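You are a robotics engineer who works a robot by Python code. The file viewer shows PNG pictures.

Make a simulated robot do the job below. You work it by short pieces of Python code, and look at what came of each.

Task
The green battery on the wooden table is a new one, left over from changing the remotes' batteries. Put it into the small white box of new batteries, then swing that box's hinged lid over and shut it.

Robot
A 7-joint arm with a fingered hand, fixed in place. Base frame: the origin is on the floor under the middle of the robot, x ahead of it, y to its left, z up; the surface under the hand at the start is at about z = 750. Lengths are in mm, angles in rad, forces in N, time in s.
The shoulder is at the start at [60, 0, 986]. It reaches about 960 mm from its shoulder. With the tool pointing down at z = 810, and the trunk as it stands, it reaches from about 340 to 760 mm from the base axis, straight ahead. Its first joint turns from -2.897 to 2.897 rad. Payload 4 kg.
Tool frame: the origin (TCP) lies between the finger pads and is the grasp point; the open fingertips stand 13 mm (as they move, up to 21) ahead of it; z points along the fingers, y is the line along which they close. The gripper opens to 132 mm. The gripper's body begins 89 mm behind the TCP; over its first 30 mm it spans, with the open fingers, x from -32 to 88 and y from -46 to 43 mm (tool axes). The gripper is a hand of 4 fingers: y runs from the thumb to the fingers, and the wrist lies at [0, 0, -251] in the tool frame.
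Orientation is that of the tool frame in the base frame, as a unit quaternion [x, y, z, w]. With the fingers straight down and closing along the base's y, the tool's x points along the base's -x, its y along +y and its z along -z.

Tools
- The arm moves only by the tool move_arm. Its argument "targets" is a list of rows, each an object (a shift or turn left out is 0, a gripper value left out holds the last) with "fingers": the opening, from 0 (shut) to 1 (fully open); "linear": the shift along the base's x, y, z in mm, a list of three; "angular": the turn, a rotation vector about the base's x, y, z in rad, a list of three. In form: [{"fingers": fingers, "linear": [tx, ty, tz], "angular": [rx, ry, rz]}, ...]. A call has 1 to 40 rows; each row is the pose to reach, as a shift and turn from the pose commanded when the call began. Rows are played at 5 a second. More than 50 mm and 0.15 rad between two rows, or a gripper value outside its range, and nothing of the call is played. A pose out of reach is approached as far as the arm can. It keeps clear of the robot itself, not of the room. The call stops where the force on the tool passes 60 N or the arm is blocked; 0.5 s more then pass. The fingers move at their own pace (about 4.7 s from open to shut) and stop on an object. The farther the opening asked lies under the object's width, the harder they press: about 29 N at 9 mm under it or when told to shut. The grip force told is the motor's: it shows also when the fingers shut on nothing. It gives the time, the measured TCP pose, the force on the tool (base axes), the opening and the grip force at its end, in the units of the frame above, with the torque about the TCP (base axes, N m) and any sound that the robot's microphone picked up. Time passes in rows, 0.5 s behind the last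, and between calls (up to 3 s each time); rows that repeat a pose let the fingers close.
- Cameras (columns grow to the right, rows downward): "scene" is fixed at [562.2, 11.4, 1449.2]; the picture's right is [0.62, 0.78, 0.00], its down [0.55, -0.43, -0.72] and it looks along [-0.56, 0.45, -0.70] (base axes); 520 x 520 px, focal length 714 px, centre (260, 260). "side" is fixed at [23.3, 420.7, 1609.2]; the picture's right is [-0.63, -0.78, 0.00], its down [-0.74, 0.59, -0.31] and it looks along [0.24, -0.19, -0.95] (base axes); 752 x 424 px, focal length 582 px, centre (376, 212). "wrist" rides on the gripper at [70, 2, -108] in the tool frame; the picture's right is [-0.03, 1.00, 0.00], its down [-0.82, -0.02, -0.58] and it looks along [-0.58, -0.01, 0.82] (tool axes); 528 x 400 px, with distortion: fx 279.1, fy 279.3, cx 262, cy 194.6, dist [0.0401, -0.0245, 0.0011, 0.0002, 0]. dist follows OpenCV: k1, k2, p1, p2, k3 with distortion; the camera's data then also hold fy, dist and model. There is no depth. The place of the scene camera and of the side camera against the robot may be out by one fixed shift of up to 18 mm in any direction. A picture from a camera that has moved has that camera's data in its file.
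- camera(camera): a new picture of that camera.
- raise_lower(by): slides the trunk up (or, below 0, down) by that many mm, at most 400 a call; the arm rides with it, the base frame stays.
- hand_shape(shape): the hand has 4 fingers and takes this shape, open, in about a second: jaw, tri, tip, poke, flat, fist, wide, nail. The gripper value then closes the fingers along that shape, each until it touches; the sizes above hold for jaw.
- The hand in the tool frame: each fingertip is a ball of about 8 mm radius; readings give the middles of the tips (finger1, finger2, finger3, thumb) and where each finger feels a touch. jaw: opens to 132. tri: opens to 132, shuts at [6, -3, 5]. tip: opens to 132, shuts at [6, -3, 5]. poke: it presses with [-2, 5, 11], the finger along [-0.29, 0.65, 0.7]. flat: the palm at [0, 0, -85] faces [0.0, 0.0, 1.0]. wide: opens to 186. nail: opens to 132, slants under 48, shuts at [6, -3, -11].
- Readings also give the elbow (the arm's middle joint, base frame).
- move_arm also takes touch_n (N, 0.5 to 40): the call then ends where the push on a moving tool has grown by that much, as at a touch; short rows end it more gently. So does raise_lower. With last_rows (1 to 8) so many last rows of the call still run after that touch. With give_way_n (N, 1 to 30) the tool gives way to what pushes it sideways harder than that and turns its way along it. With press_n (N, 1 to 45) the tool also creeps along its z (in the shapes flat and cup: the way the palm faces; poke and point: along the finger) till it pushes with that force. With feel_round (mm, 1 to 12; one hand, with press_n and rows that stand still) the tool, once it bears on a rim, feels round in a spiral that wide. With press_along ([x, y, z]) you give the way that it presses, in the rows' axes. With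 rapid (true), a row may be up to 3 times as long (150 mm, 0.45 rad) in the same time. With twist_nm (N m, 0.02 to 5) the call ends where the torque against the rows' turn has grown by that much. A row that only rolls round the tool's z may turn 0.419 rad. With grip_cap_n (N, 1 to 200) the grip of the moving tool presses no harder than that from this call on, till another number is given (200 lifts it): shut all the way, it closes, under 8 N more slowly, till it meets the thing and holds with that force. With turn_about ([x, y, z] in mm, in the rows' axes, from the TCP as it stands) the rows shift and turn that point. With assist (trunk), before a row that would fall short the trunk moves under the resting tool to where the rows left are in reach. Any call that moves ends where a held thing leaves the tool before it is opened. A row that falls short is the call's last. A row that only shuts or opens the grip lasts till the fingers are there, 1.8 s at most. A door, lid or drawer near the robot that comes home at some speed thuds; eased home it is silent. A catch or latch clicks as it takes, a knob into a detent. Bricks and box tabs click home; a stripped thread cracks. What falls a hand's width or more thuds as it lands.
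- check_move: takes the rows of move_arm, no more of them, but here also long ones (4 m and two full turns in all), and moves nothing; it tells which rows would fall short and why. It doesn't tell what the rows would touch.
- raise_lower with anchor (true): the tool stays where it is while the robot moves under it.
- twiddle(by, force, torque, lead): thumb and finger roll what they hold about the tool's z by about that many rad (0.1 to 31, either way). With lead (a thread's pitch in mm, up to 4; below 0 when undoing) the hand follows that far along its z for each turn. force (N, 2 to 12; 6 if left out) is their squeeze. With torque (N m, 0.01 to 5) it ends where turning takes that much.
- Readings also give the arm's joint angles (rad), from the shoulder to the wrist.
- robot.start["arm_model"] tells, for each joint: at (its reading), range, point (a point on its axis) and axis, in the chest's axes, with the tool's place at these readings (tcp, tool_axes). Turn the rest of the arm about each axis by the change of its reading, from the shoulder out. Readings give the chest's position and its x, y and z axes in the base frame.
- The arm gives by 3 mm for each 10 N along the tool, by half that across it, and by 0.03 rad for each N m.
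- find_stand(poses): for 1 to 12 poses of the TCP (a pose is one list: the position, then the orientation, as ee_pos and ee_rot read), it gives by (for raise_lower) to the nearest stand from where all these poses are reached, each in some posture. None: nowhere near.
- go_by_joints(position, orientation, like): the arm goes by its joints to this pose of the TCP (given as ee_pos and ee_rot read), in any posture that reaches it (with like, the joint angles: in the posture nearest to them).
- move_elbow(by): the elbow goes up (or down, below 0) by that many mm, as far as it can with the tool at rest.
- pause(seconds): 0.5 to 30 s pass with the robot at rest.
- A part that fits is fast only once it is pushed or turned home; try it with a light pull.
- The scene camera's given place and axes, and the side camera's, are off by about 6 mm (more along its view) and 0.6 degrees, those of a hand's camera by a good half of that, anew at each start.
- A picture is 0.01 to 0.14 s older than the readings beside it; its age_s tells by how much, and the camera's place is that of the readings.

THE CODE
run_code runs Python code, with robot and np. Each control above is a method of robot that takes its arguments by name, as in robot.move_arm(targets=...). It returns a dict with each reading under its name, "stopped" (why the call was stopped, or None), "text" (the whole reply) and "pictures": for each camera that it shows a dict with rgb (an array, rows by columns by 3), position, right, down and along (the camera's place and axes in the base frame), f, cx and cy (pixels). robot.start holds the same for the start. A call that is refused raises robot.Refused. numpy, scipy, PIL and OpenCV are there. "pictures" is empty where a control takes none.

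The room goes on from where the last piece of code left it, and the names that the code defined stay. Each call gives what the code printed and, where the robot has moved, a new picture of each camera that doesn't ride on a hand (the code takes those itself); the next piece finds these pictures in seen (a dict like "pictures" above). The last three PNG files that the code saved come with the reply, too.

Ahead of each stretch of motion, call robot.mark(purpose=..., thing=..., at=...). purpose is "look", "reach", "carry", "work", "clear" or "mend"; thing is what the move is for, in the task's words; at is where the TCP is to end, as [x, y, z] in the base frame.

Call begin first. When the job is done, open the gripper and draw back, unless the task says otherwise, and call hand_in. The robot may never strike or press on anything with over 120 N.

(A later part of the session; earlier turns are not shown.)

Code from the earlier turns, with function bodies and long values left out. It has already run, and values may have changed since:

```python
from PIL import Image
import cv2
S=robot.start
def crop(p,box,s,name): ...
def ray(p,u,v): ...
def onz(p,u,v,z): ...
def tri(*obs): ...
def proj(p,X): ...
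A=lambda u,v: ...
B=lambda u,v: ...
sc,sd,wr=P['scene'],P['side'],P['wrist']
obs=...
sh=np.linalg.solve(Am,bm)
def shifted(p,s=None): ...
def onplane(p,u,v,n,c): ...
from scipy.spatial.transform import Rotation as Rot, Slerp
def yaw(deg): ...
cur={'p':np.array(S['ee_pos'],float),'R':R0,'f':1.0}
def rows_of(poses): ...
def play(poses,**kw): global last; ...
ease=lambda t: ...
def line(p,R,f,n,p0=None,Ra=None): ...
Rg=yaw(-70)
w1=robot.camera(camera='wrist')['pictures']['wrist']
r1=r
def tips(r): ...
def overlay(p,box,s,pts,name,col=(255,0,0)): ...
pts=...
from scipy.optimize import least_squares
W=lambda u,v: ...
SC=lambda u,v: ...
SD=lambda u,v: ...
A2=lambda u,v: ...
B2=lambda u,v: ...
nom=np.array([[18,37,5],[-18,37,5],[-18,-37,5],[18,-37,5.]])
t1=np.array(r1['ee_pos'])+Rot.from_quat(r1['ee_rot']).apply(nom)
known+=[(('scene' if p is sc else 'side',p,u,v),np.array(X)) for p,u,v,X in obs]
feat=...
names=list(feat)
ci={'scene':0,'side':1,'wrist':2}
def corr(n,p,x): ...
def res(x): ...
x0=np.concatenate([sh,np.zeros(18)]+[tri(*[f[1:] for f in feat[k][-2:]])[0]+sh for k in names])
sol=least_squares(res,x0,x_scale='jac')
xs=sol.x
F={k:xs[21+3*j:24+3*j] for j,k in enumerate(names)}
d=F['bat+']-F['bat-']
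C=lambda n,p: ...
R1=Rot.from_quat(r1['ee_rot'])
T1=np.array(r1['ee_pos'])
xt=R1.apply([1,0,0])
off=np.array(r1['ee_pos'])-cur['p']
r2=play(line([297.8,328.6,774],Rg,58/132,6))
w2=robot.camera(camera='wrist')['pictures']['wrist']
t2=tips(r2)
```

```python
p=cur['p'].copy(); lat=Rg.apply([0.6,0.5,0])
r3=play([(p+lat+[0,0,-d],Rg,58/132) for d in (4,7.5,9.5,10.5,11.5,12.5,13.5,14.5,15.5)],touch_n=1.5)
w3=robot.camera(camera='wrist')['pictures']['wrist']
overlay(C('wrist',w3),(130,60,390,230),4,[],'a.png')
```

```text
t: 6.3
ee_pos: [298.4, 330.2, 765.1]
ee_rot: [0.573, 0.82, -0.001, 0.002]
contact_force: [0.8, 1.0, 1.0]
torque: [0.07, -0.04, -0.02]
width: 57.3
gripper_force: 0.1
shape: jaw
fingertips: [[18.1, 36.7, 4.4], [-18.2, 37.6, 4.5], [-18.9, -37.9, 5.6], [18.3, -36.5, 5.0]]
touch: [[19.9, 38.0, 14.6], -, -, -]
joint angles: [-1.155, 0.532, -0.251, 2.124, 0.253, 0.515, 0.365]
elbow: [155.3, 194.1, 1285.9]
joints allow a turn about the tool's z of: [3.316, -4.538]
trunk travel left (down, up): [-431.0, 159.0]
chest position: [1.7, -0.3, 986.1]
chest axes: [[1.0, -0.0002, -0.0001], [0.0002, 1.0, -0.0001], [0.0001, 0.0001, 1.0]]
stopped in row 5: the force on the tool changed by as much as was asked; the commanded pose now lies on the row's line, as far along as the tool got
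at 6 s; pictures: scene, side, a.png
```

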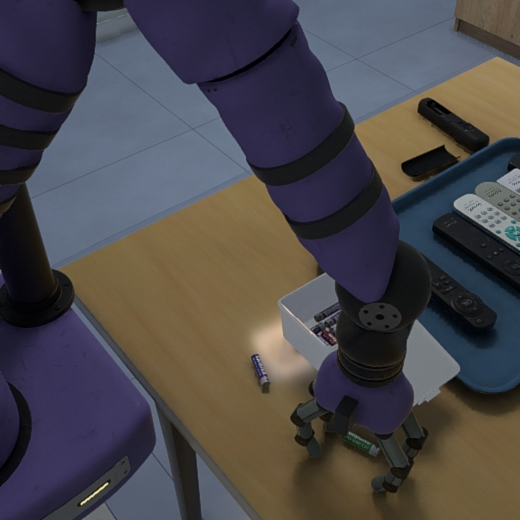

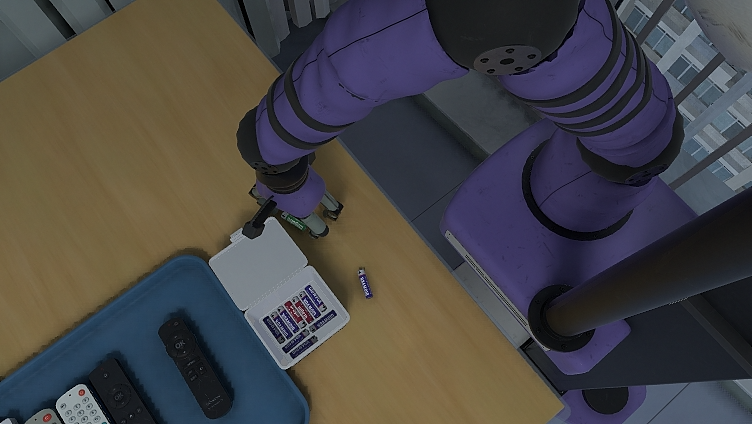

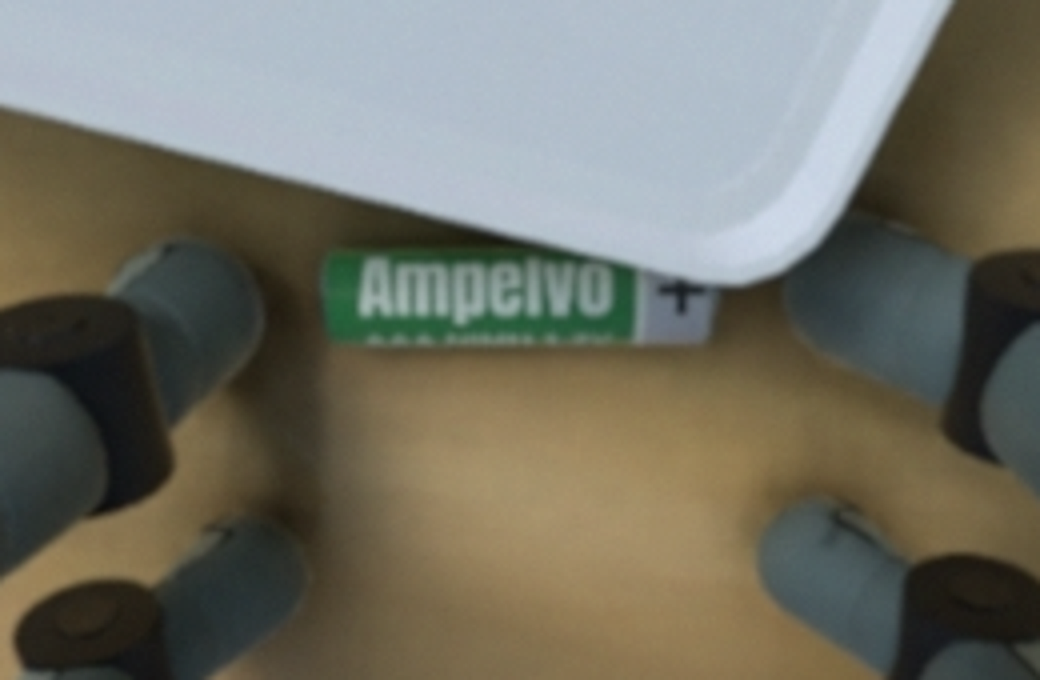

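```python
p=cur['p']+Rg.apply([-1.1,0,0])+[0,0,0.2]; cur['R']=Rg
r4=play([(p,Rg,36/132)]*5,grip_cap_n=7)
w4=robot.camera(camera='wrist')['pictures']['wrist']
overlay(C('wrist',w4),(130,60,390,230),4,[],'a.png')
overlay(C('scene',seen['scene']),(280,370,440,500),6,[],'b.png')
```

```text
t: 7.8
ee_pos: [298.4, 328.9, 766.0]
ee_rot: [0.573, 0.82, -0.002, 0.001]
contact_force: [-0.4, 0.1, 0.3]
mean force: [-0.1, 0.05, 0.34]
torque: [0.01, 0.0, 0.02]
width: 35.1
gripper_force: 3.9
shape: jaw
fingertips: [[18.4, 28.2, 4.1], [-18.3, 16.1, 3.3], [-18.0, -15.6, 3.5], [18.5, -27.7, 4.8]]
touch: [[18.6, 22.4, 5.9], -, -, [18.6, -20.4, 4.7]]
joint angles: [-1.154, 0.531, -0.251, 2.122, 0.253, 0.518, 0.363]
elbow: [155.3, 194.1, 1285.9]
joints allow a turn about the tool's z of: [3.316, -4.538]
trunk travel left (down, up): [-431.0, 159.0]
chest position: [1.7, -0.3, 986.1]
chest axes: [[1.0, -0.0002, -0.0001], [0.0002, 1.0, -0.0001], [0.0001, 0.0001, 1.0]]
at 8 s; pictures: scene, side, a.png, b.png
```

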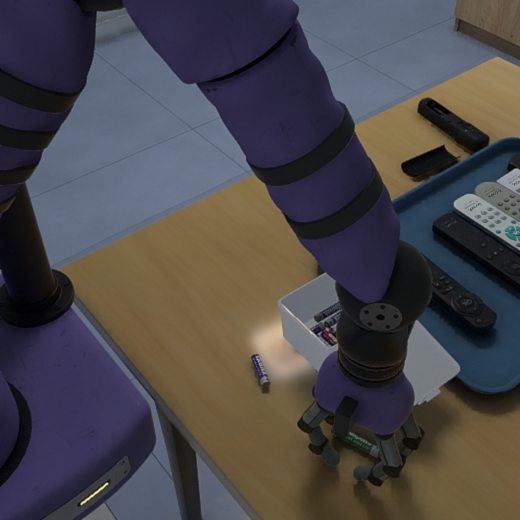

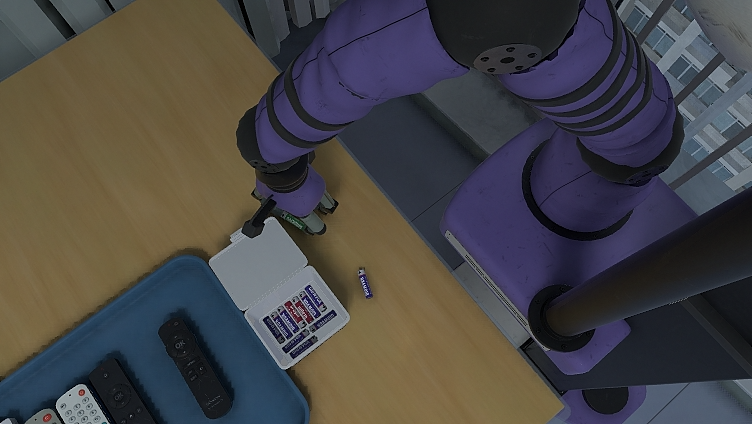

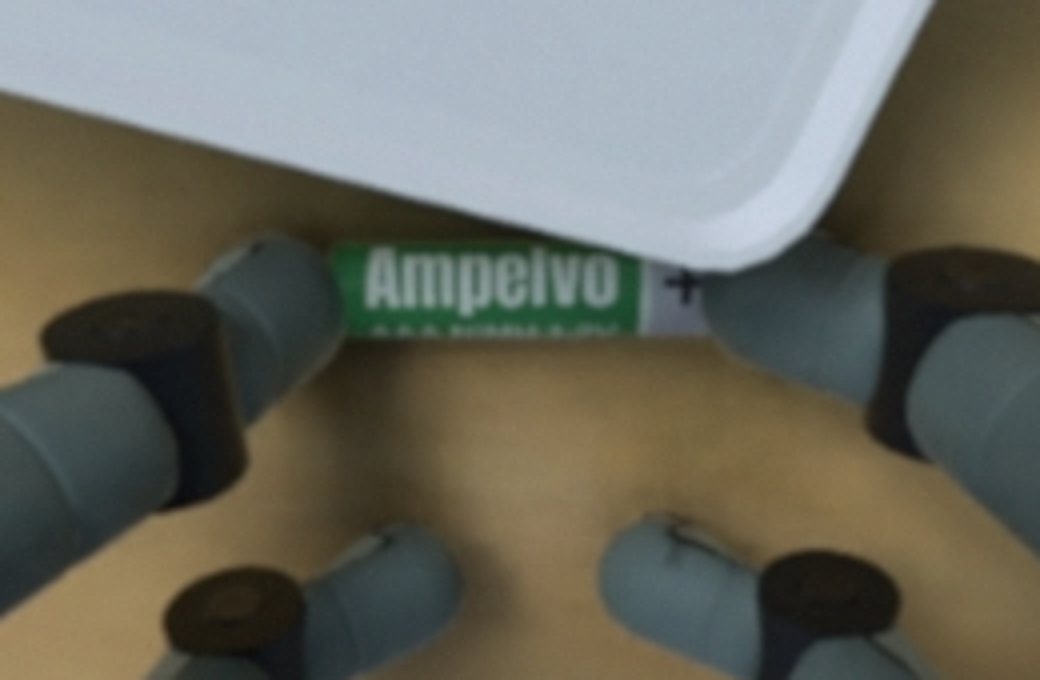

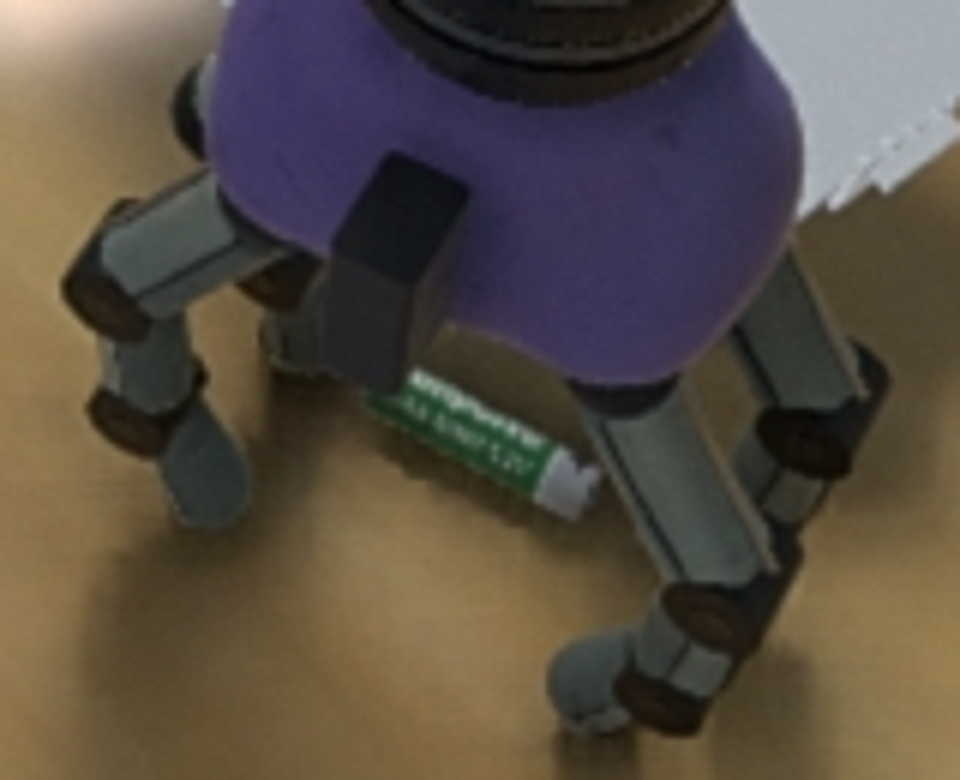

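```python
robot.mark(purpose='carry',thing='green battery',at=[166,426,806])
fg=36/132
r5=play(line([297,328,840],Rg,fg,8))
w5=robot.camera(camera='wrist')['pictures']['wrist']
overlay(C('wrist',w5),(130,0,390,230),4,[],'a.png')
```

```text
t: 9.9
ee_pos: [295.0, 327.2, 839.6]
ee_rot: [0.573, 0.82, -0.002, 0.001]
contact_force: [0.1, 0.5, 0.1]
torque: [0.0, -0.01, -0.03]
width: 35.9
gripper_force: 1.8
shape: jaw
fingertips: [[18.4, 28.2, 4.1], [-17.6, 19.6, 3.3], [-18.1, -20.0, 3.3], [18.5, -27.7, 4.8]]
touch: [[17.8, 23.3, 6.7], -, -, [18.4, -21.7, 5.0]]
joint angles: [-1.208, 0.365, -0.307, 2.089, 0.162, 0.712, 0.443]
elbow: [127.3, 152.5, 1318.7]
joints allow a turn about the tool's z of: [3.142, -4.712]
trunk travel left (down, up): [-431.0, 159.0]
chest position: [1.7, -0.3, 986.1]
chest axes: [[1.0, -0.0002, -0.0001], [0.0002, 1.0, -0.0001], [0.0001, 0.0001, 1.0]]
at 10 s; pictures: scene, side, a.png
```

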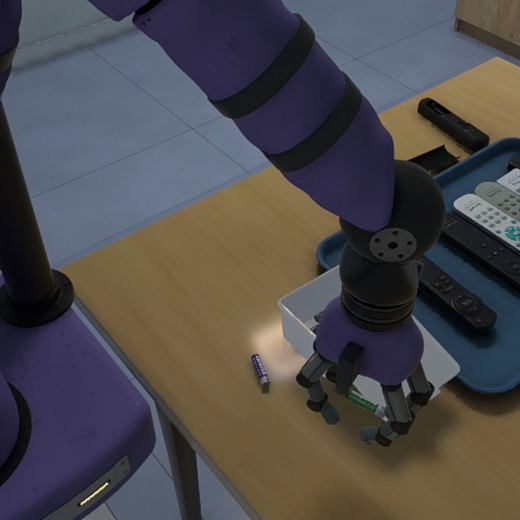

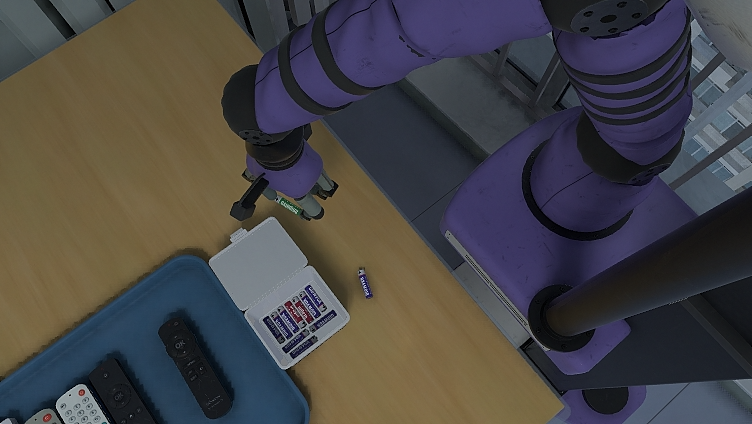

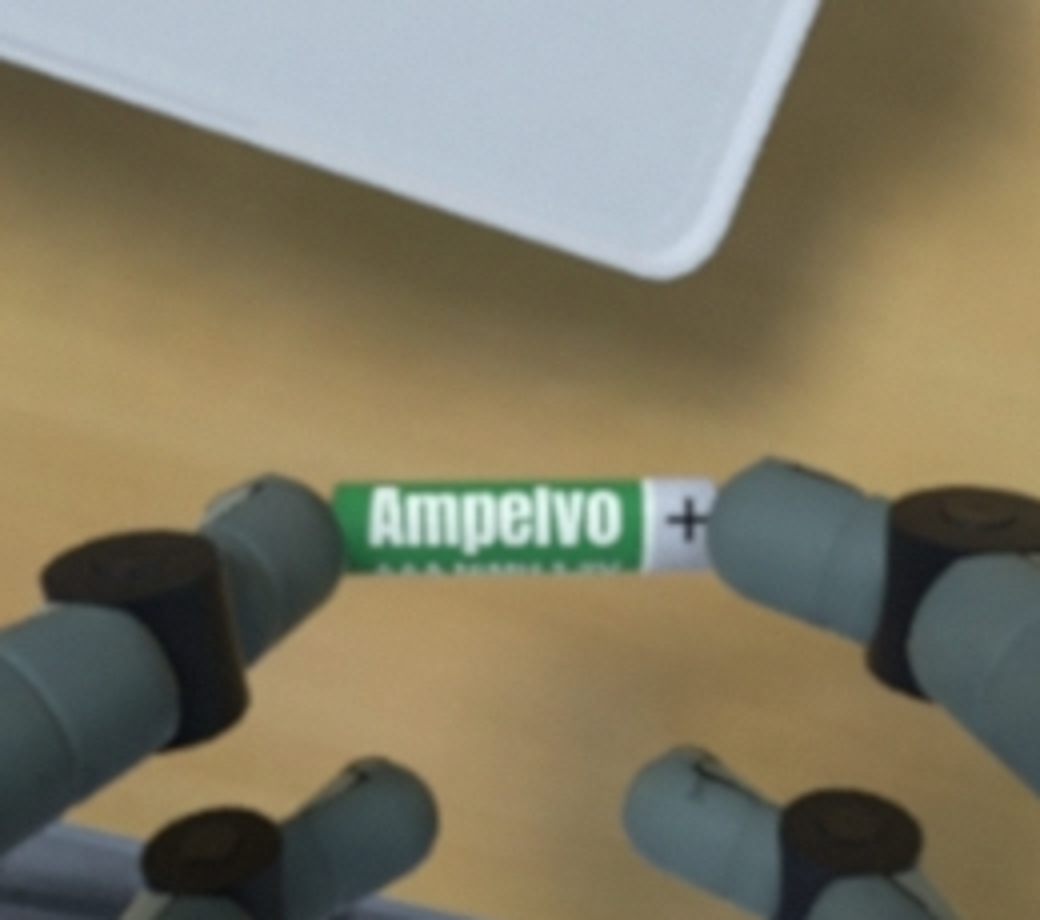

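```python
Rb=yaw(-1)
r6=play(line([167,426.5,834],Rb,fg,13))
w6=robot.camera(camera='wrist')['pictures']['wrist']
overlay(C('wrist',w6),(0,0,528,400),2,[F[k] for k in ('f-','f+','h+','h-','lidc','lid+')],'a.png')
```

```text
t: 13.0
ee_pos: [166.4, 424.3, 834.3]
ee_rot: [0.01, 1.0, 0.001, 0.0]
contact_force: [0.4, 0.3, -0.5]
torque: [-0.01, -0.01, 0.0]
width: 35.9
gripper_force: 0.7
shape: jaw
fingertips: [[17.3, 28.4, 4.8], [-18.2, 24.3, 4.8], [-18.0, -23.3, 4.1], [17.4, -27.0, 6.6]]
touch: [[18.0, 22.9, 7.0], -, -, [18.2, -21.3, 5.6]]
joint angles: [-1.321, 0.431, 0.009, 1.976, -0.007, 0.731, -0.216]
elbow: [104.5, 182.9, 1305.3]
joints allow a turn about the tool's z of: [2.967, -3.665]
trunk travel left (down, up): [-431.0, 159.0]
chest position: [1.7, -0.2, 986.0]
chest axes: [[1.0, -0.0002, -0.0001], [0.0002, 1.0, -0.0002], [0.0001, 0.0002, 1.0]]
at 13 s; pictures: scene, side, a.png
```

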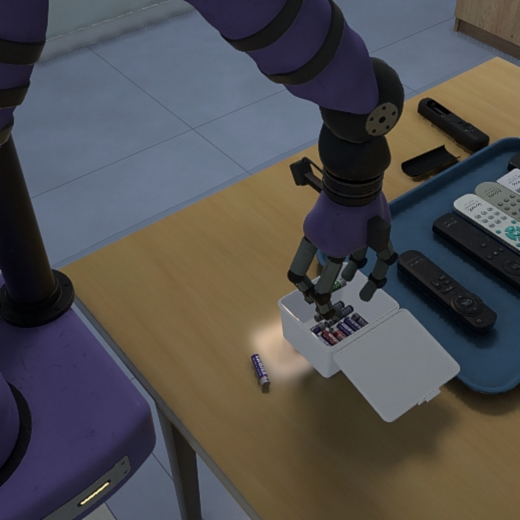

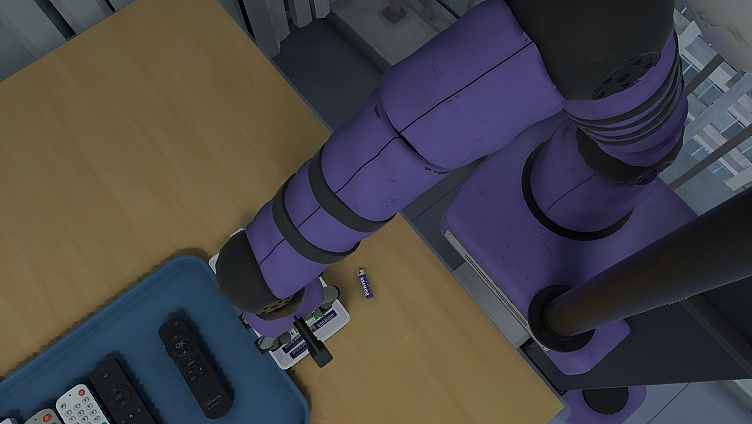

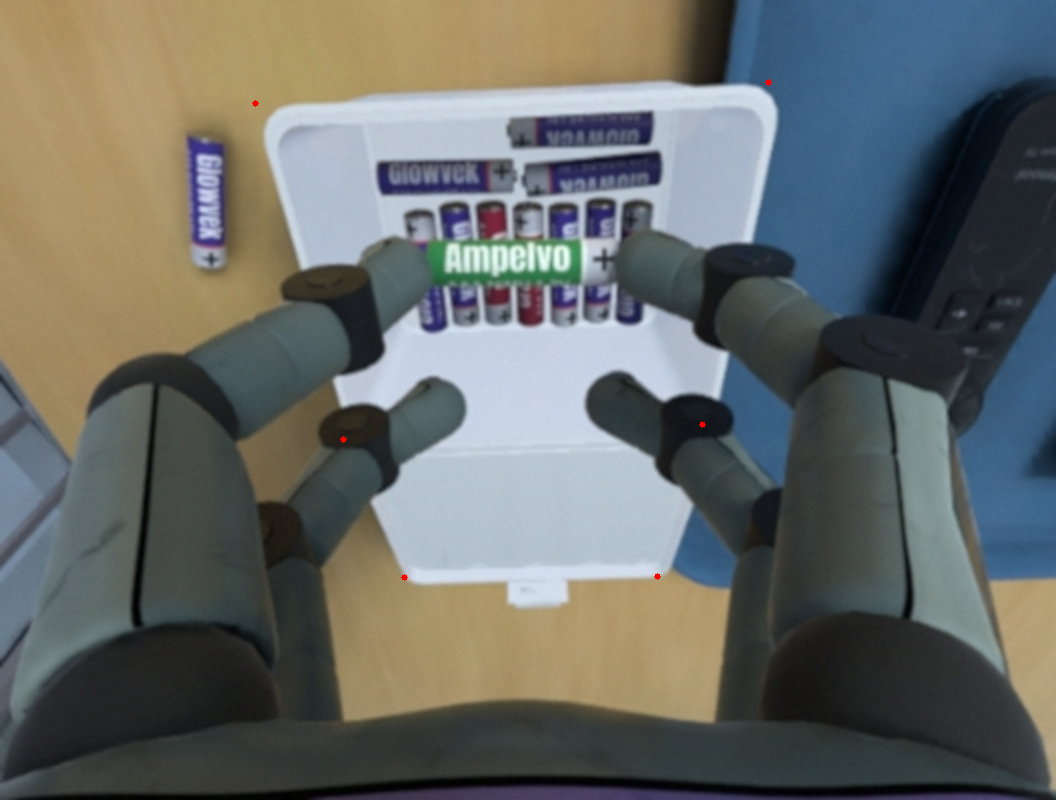

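```python
cw=C('wrist',w6)
for nm,(u,v) in {'in-y':(279,150),'in+y':(763,130),'in-y2':(305,262),'in+y2':(742,240),'out-y':(266,150),'out+y':(777,130),'front in':(520,116),'front out':(520,95),'hinge':(530,452)}.items():
    print(nm,onz(cw,u/2-.5,v/2-.5,811))
for nm,(u,v),z in [('lid edge',(460,583),793),('tab-',(508,604),801),('tab+',(568,601),801),('cross bat',(445,176),757.5),('row end',(528,207),757.5),('front bat',(580,130),757.5)]:
    print(nm,onz(cw,u/2-.5,v/2-.5,z))
R6=Rot.from_quat(r6['ee_rot']); T6=np.array(r6['ee_pos']); xt=R6.apply([1,0,0])
for nm,(u,v),x in [('j3',(326,282),27),('j3out',(282,290),27),('j3',(750,260),27),('j3out',(795,264),27),('j2',(890,343),29)]:
    print(nm,R6.inv().apply(onplane(cw,u/2-.5,v/2-.5,xt,T6@xt+x)-T6))
```

```text
in-y [126.  375.5 811. ]
in+y [127.2 481.  811. ]
in-y2 [151.8 373.9 811. ]
in+y2 [151.6 480.9 811. ]
out-y [125.9 372.7 811. ]
out+y [127.4 484.  811. ]
front in [121.7 428.7 811. ]
front out [117.7 428.9 811. ]
hinge [217.3 426.7 811. ]
lid edge [306.9 392.8 793. ]
tab- [311.2 413.5 801. ]
tab+ [310.5 438.9 801. ]
cross bat [146.6 403.3 757.5]
row end [157.6 429.3 757.5]
front bat [135.3 446.2 757.5]
j3 [ 27.  -30.2 -19.3]
j3out [ 27.  -36.8 -22.1]
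j3 [ 27.   43.4 -15. ]
j3out [ 27.   50.2 -17.3]
j2 [ 29.   49.7 -47.2]
at 13 s; pictures: none, as the robot has not moved
```

```python
p=cur['p']+[5,1.7,0]; p[2]=803
robot.mark(purpose='carry',thing='green battery',at=[float(a) for a in p])
fg=33/132
r7=play([(np.array([p[0],p[1],z]),Rb,fg) for z in (828,823,818,813,809,806,804,803)],touch_n=2)
w7=robot.camera(camera='wrist')['pictures']['wrist']
s7=robot.camera(camera='scene')['pictures']['scene']
overlay(C('wrist',w7),(0,0,528,400),2,[],'a.png')
crop(w7,(70,40,470,300),3,'a.png')
overlay(s7,(260,240,420,390),6,[],'b.png')
```

```text
t: 15.2
ee_pos: [171.0, 428.3, 803.8]
ee_rot: [0.012, 1.0, 0.002, 0.0]
contact_force: [-0.1, -0.5, 0.5]
torque: [0.02, -0.01, 0.02]
width: 34.4
gripper_force: 3.8
shape: jaw
fingertips: [[17.5, 26.3, 5.6], [-18.2, 19.6, 3.0], [-17.5, -17.7, 4.3], [18.5, -25.5, 5.8]]
touch: [[18.2, 23.1, 7.1], -, -, [17.6, -21.5, 5.4]]
joint angles: [-1.307, 0.497, 0.012, 1.984, -0.009, 0.658, -0.223]
elbow: [112.5, 202.1, 1294.2]
joints allow a turn about the tool's z of: [3.142, -3.665]
trunk travel left (down, up): [-431.0, 159.0]
chest position: [1.7, -0.3, 986.1]
chest axes: [[1.0, -0.0002, -0.0001], [0.0002, 1.0, -0.0001], [0.0001, 0.0001, 1.0]]
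at 15 s; pictures: scene, side, a.png, b.png
```

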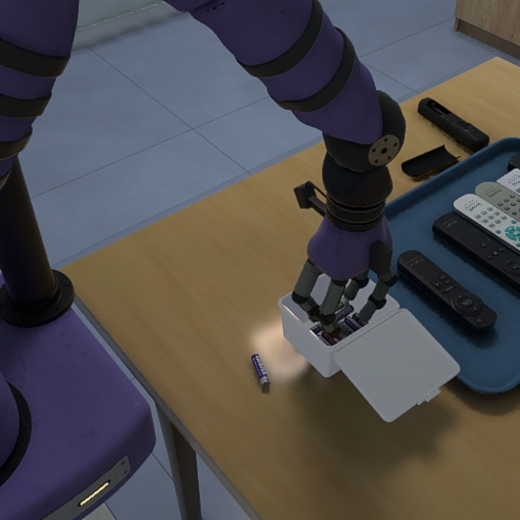

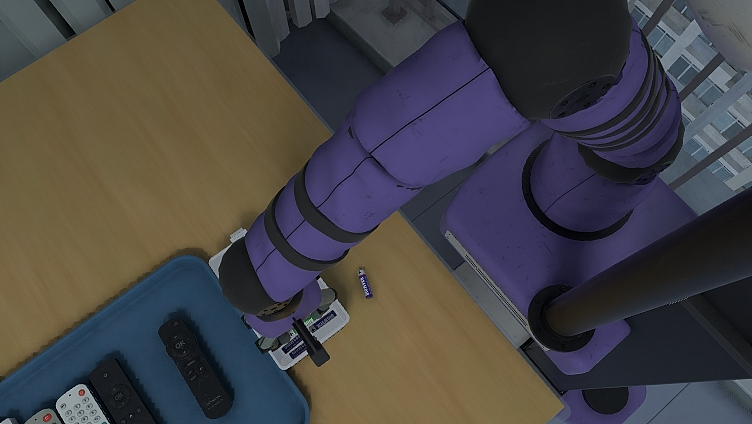

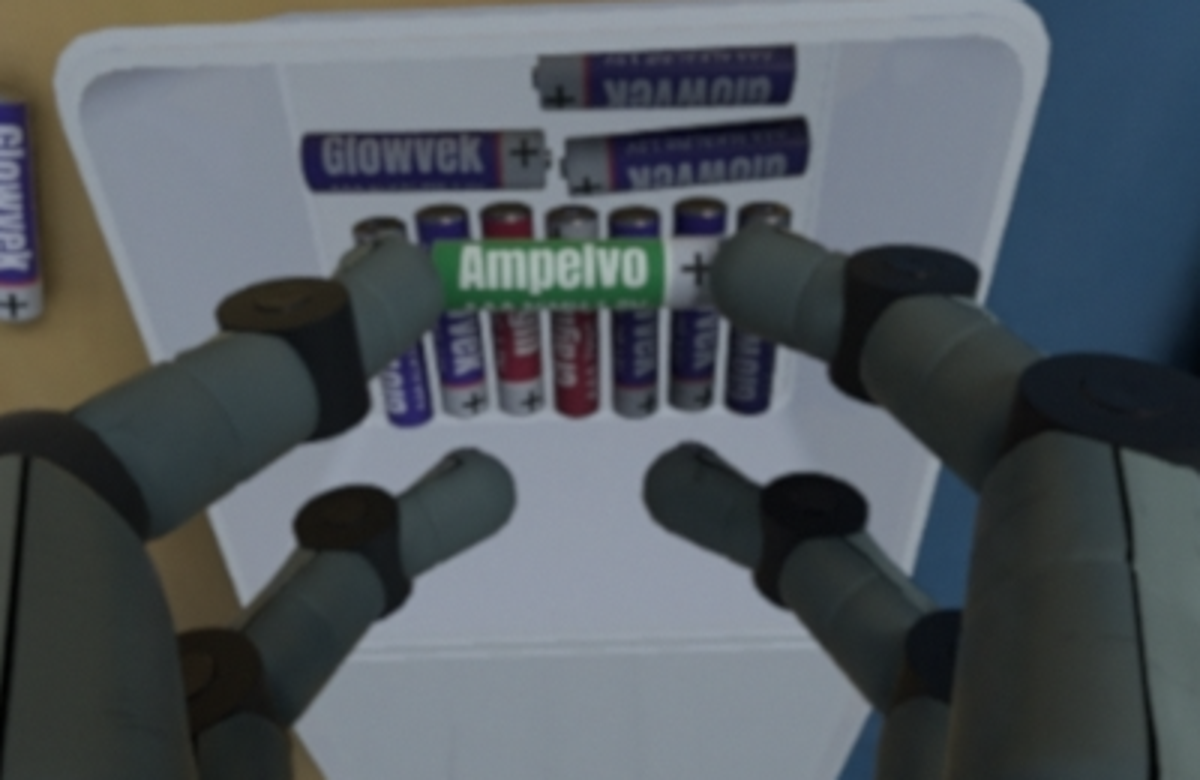

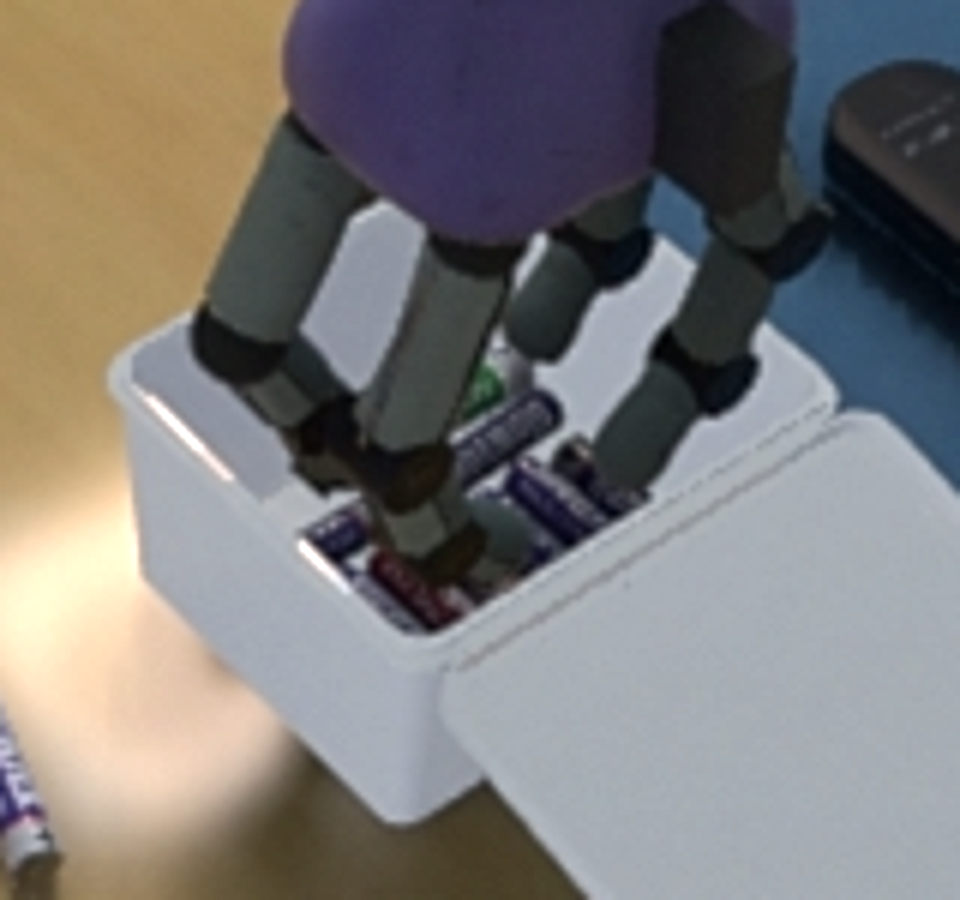

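```python
p=cur['p']+[-2,-3.2,0]
robot.mark(purpose='carry',thing='green battery',at=[float(p[0]),float(p[1]),792])
r8=play([(np.array([p[0],p[1],z]),Rb,fg) for z in (800,796.5,794,792)],touch_n=2)
if not r8['stopped']:
    robot.mark(purpose='clear',thing='green battery',at=[float(a) for a in cur['p']])
    r8=play([(cur['p'],Rb,47/132)]*2)
w8=robot.camera(camera='wrist')['pictures']['wrist']
s8=robot.camera(camera='scene')['pictures']['scene']
crop(w8,(70,40,470,300),3,'a.png')
overlay(s8,(260,240,420,390),6,[],'b.png')
```

```text
t: 16.5
ee_pos: [168.6, 425.0, 792.4]
ee_rot: [0.012, 1.0, 0.001, 0.0]
contact_force: [0.4, -0.6, -0.6]
torque: [0.0, 0.03, 0.03]
width: 34.8
gripper_force: 5.8
shape: jaw
fingertips: [[18.1, 28.5, 6.5], [-18.4, 19.8, 3.6], [-18.6, -20.3, 4.1], [17.6, -27.3, 5.3]]
touch: [[18.4, 22.5, 6.4], -, -, [18.0, -21.1, 6.0]]
joint angles: [-1.309, 0.513, 0.012, 2.002, -0.01, 0.625, -0.218]
elbow: [115.6, 209.0, 1286.5]
joints allow a turn about the tool's z of: [3.142, -3.665]
trunk travel left (down, up): [-431.0, 159.0]
chest position: [1.7, -0.3, 986.1]
chest axes: [[1.0, -0.0002, -0.0001], [0.0002, 1.0, -0.0001], [0.0001, 0.0001, 1.0]]
t: 19.0
ee_pos: [169.6, 425.2, 793.1]
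ee_rot: [0.011, 1.0, 0.0, 0.001]
contact_force: [0.3, 0.0, 4.2]
mean force: [0.22, 0.12, 1.19]
torque: [-0.11, -0.04, 0.02]
width: 44.6
gripper_force: 0.2
shape: jaw
fingertips: [[17.5, 29.9, 5.0], [-18.0, 28.0, 4.6], [-17.9, -26.0, 5.5], [17.4, -31.0, 4.5]]
touch: [[17.6, 55.7, -19.8], [-19.2, 53.5, -20.3], [-18.2, -51.9, -19.7], [19.3, -51.0, -19.9]]
joint angles: [-1.309, 0.511, 0.012, 2.0, -0.012, 0.628, -0.218]
elbow: [114.7, 205.9, 1288.9]
joints allow a turn about the tool's z of: [3.142, -3.665]
trunk travel left (down, up): [-431.0, 159.0]
chest position: [1.7, -0.4, 986.1]
chest axes: [[1.0, -0.0002, -0.0001], [0.0002, 1.0, 0.0], [0.0001, 0.0, 1.0]]
at 19 s; pictures: scene, side, a.png, b.png
```

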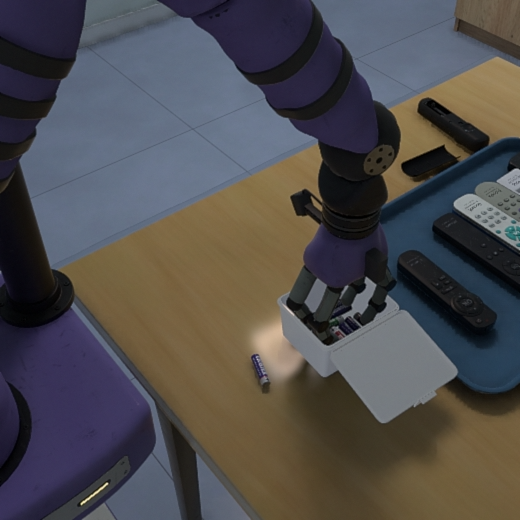

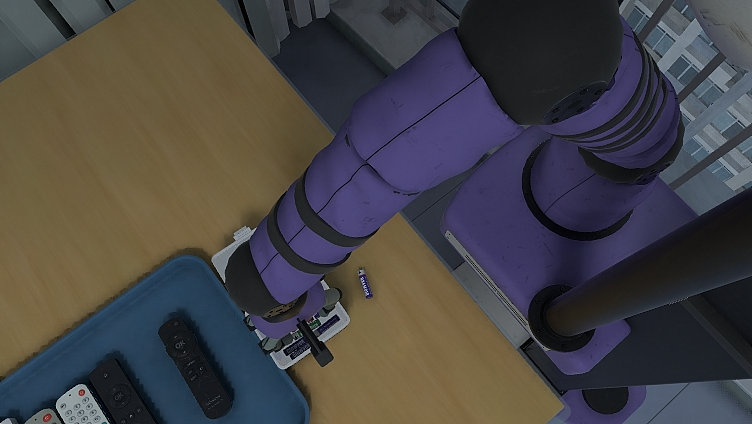

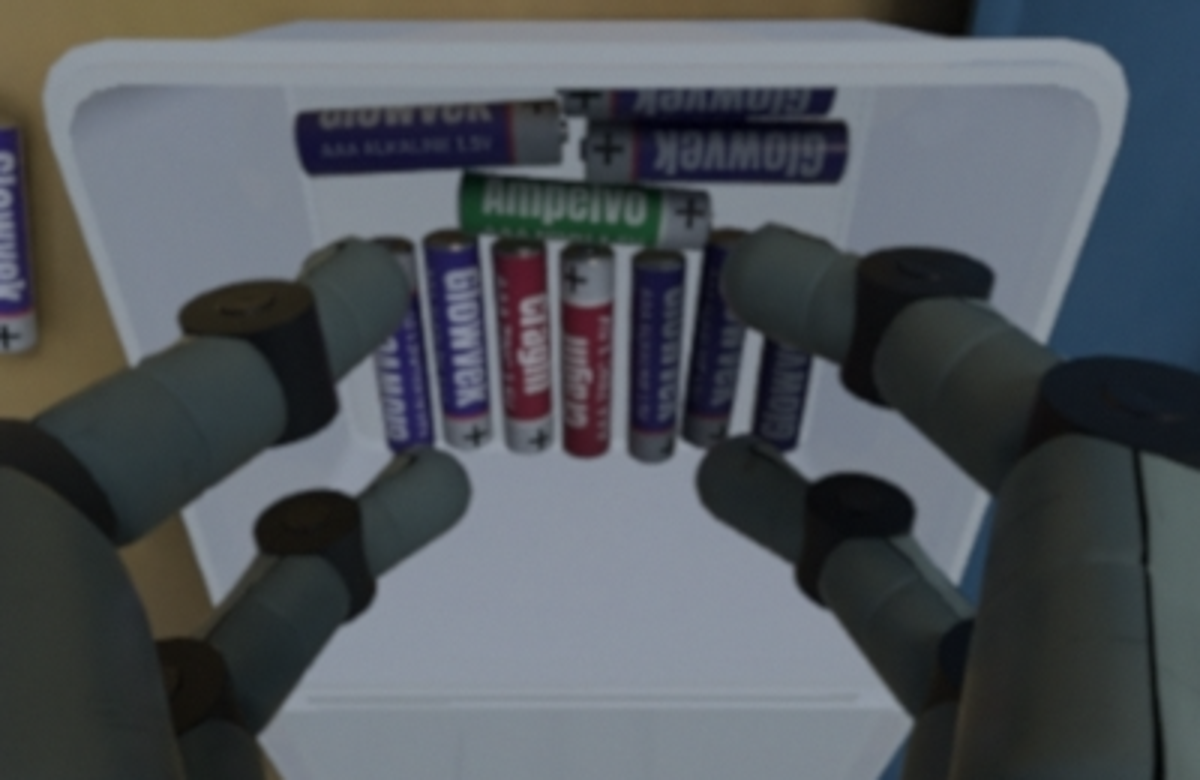

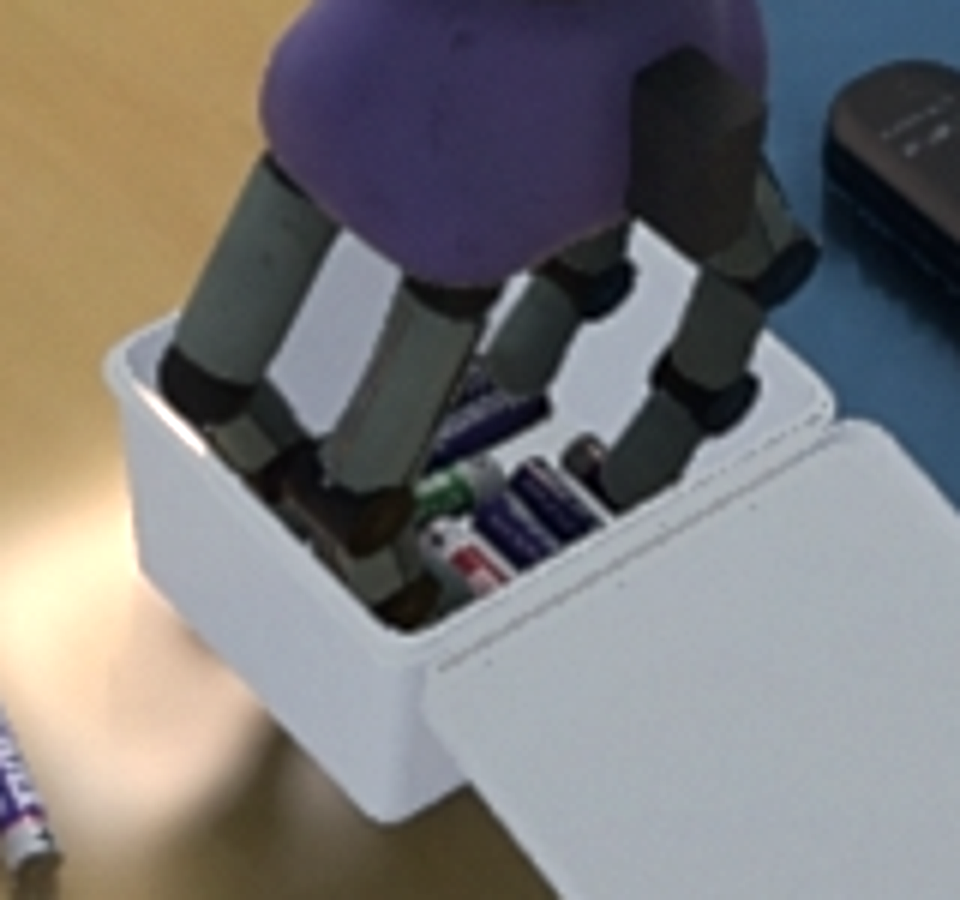

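```python
cs=C('scene',s8)
overlay(cs,(260,260,480,440),5,[F[k] for k in ('f-','f+','h+','h-','lidc','lid+')],'a.png')
# lid corner from several wrist views (before the nudge)
print(tri((C('wrist',w1),100+783/4-.5,271/4-.5),(C('wrist',w6),407/2-.5,581/2-.5),(C('scene',sc),*SC(654,613)[2:]),(C('side',sd),*SD(368,536)[2:]),(C('wrist',w2),130+770/4-.5,60+213/4-.5)))
print(tri((C('wrist',w6),513/2-.5,608/2-.5),(C('scene',sc),370+57.5-.5,350+52.3-.5),(C('side',sd),200+375/9-.5,200+248/9-.5)))
print(tri((C('wrist',w6),563/2-.5,606/2-.5),(C('scene',sc),370+71-.5,350+41.5-.5),(C('side',sd),200+269/9-.5,200+322/9-.5)))
psi=-2.3
def Rl(th): return Rot.from_euler('z',psi,degrees=True)*Rot.from_euler('y',th,degrees=True)*yaw(-90)
print(Rl(55).as_matrix())
f=40/132
test=[([169,425,840],Rb,f),([240,424,875],Rl(25),f),([321,422,799],Rl(55),f),([288,422,799],Rl(55),f),([212,424,900],Rl(0),f),([145,426,845],Rl(-25),f),([98,428,815],Rl(-25),f)]
print(robot.check_move(targets=rows_of(test))['text'])
```

```text
(array([306.1, 368.8, 790.7]), [0.7, 1.0, 0.5, 0.2, 0.3])
(array([317.3, 413.9, 798.6]), [1.3, 0.6, 0.7])
(array([317.2, 434.9, 799. ]), [1.9, 0.4, 1.7])
[[ 0.   0.6 -0.8]
 [ 1.  -0.   0. ]
 [ 0.  -0.8 -0.6]]
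every row is in reach
fingertips at the last pose, as now bent (base frame): [[127.0, 444.0, 824.0], [124.0, 408.0, 823.0], [75.0, 410.0, 800.0], [72.0, 447.0, 798.0]]
at 19 s; pictures: scene, side, a.png
```

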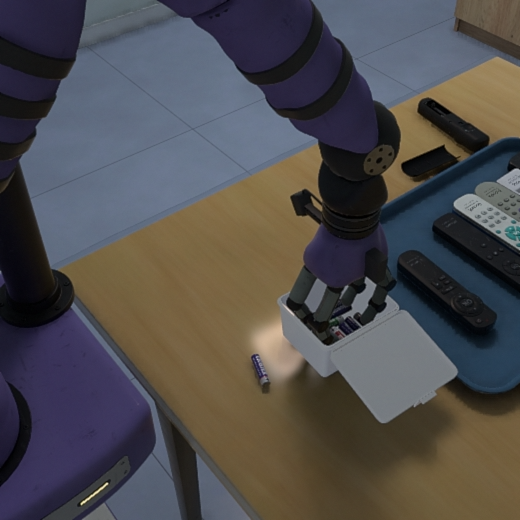

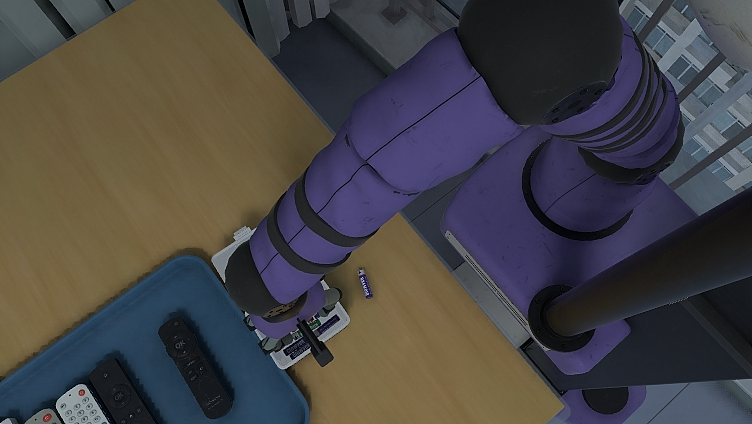

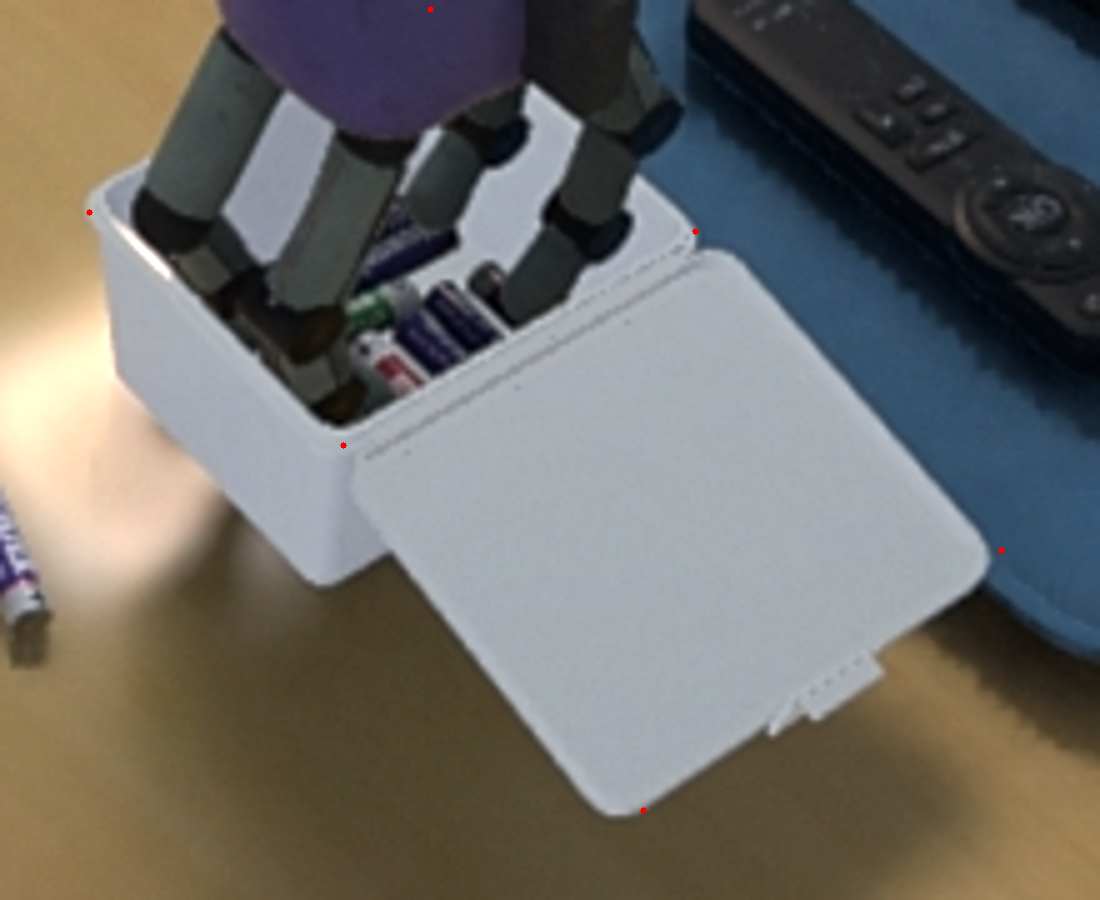

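```python
psi=-2.7
def bez(ps,t):
    ps=[np.array(p,float) for p in ps]
    while len(ps)>1: ps=[a+(b-a)*t for a,b in zip(ps,ps[1:])]
    return ps[0]
p0=cur['p'].copy()
robot.mark(purpose='clear',thing='green battery',at=[float(p0[0]),float(p0[1]),835])
play([(p0+[0,0,dz],Rb,36/132) for dz in (0.5,4,14,28,43)],grip_cap_n=200)
p1=cur['p'].copy(); pe=np.array([320,419,799.])
sl=Slerp([0,1],Rot.concatenate([Rb,Rl(55)]))
n=22
path=[(bez([p1,p1+[10,0,45],pe+[5,0,95],pe],ease(i/n)),sl(ease(min(1,i/19))),40/132) for i in range(1,n+1)]
body=np.array([[x,y*s,z] for x in (18,-18) for s in (1,-1) for y,z in ((28,5),(43,-16),(52,-48))],float)
def top(x,y):
    if y<355 or y>495 or x<105 or x>328: return 751
    return 812 if x<220 else max(812-(x-220)*.2, 803 if x>298 else 0)
print([round(min(q[2]-10-top(*q[:2]) for q in p+R.apply(body))) for p,R,_ in path])
chk=robot.check_move(targets=rows_of(path))['text']; print(chk)
assert 'every row' in chk and min(min(q[2]-10-top(*q[:2]) for q in p+R.apply(body)) for p,R,_ in path)>3
robot.mark(purpose='reach',thing="box's hinged lid",at=[float(a) for a in pe])
r9=play(path)
def shots():
    return [C(n,robot.camera(camera=n)['pictures'][n]) for n in ('wrist','scene','side')]
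w9,s9,d9=shots()
overlay(w9,(0,0,528,400),2,tips(r9),'a.png')
overlay(s9,(260,240,520,480),4,tips(r9),'b.png')
overlay(d9,(170,170,380,390),5,tips(r9),'c.png')
```

```text
t: 20.7
ee_pos: [167.5, 425.2, 836.1]
ee_rot: [0.011, 1.0, 0.001, 0.0]
contact_force: [0.1, -0.5, -0.2]
torque: [0.0, -0.03, -0.04]
width: 34.6
gripper_force: 0.0
shape: jaw
fingertips: [[17.3, 25.1, 6.6], [-18.5, 24.7, 4.5], [-17.9, -26.0, 5.5], [18.3, -25.7, 5.2]]
joint angles: [-1.306, 0.429, 0.021, 1.972, -0.014, 0.737, -0.215]
elbow: [107.8, 182.5, 1305.2]
joints allow a turn about the tool's z of: [2.967, -3.665]
trunk travel left (down, up): [-431.0, 159.0]
chest position: [1.7, -0.3, 986.0]
chest axes: [[1.0, -0.0002, -0.0001], [0.0002, 1.0, -0.0001], [0.0001, 0.0001, 1.0]]
[9, 10, 12, 15, 18, 21, 24, 28, 32, 34, 35, 35, 25, 19, 11, 2, -8, 28, 20, 13, 8, 6]
every row is in reach
fingertips at the last pose, as now bent (base frame): [[330.0, 436.0, 775.0], [328.0, 400.0, 776.0], [299.0, 401.0, 818.0], [301.0, 437.0, 818.0]]
Traceback (most recent call last):
  File "code17", line 20, in <module>
    assert 'every row' in chk and min(min(q[2]-10-top(*q[:2]) for q in p+R.apply(body)) for p,R,_ in path)>3
           ^^^^^^^^^^^^^^^^^^^^^^^^^^^^^^^^^^^^^^^^^^^^^^^^^^^^^^^^^^^^^^^^^^^^^^^^^^^^^^^^^^^^^^^^^^^^^^^^^
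AssertionError
at 21 s; pictures: scene, side
```

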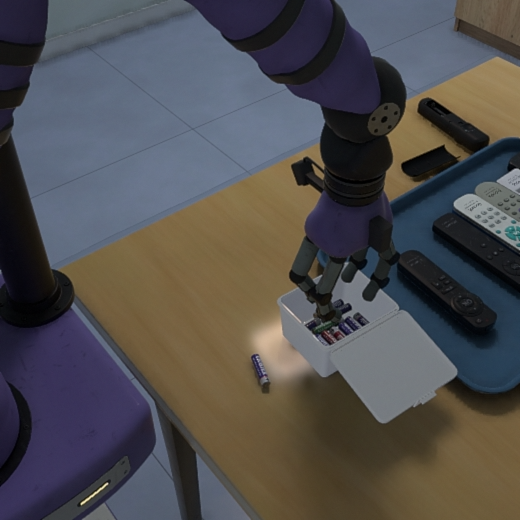

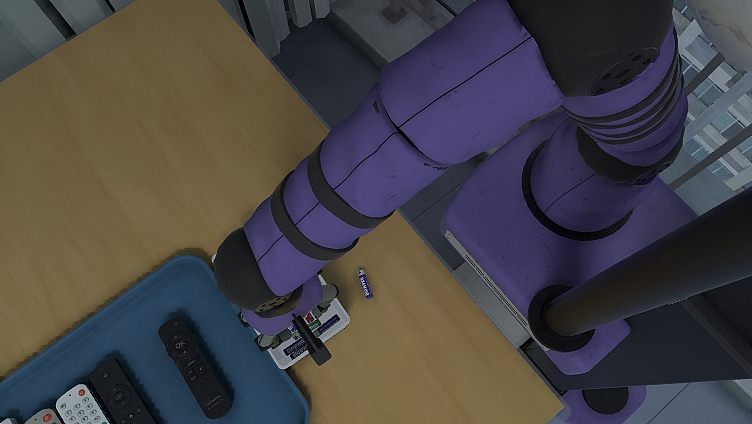

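```python
pe=np.array([321,419,798.])
path=[(bez([p1,p1+[15,0,40],pe+[30,0,70],pe],ease(i/n)),sl(ease(min(1,i/19))),40/132) for i in range(1,n+1)]
cl=[round(min(q[2]-10-top(*q[:2]) for q in p+R.apply(body))) for p,R,_ in path]; print(cl)
chk=robot.check_move(targets=rows_of(path))['text']; print(chk)
assert 'every row' in chk and min(cl)>3
robot.mark(purpose='reach',thing="box's hinged lid",at=[float(a) for a in pe])
r9=play(path)
def shots():
    return [C(n,robot.camera(camera=n)['pictures'][n]) for n in ('wrist','scene','side')]
w9,s9,d9=shots()
overlay(w9,(0,0,528,400),2,tips(r9),'a.png')
overlay(s9,(260,240,520,480),4,tips(r9),'b.png')
overlay(d9,(170,170,380,390),5,tips(r9),'c.png')
```

```text
[8, 10, 11, 13, 15, 17, 20, 23, 25, 26, 26, 17, 12, 6, 2, 35, 29, 22, 15, 10, 6, 5]
every row is in reach
fingertips at the last pose, as now bent (base frame): [[331.0, 436.0, 774.0], [329.0, 400.0, 775.0], [300.0, 401.0, 817.0], [302.0, 437.0, 817.0]]
Traceback (most recent call last):
  File "code18", line 6, in <module>
    assert 'every row' in chk and min(cl)>3
           ^^^^^^^^^^^^^^^^^^^^^^^^^^^^^^^^
AssertionError
at 21 s; pictures: scene, side
```

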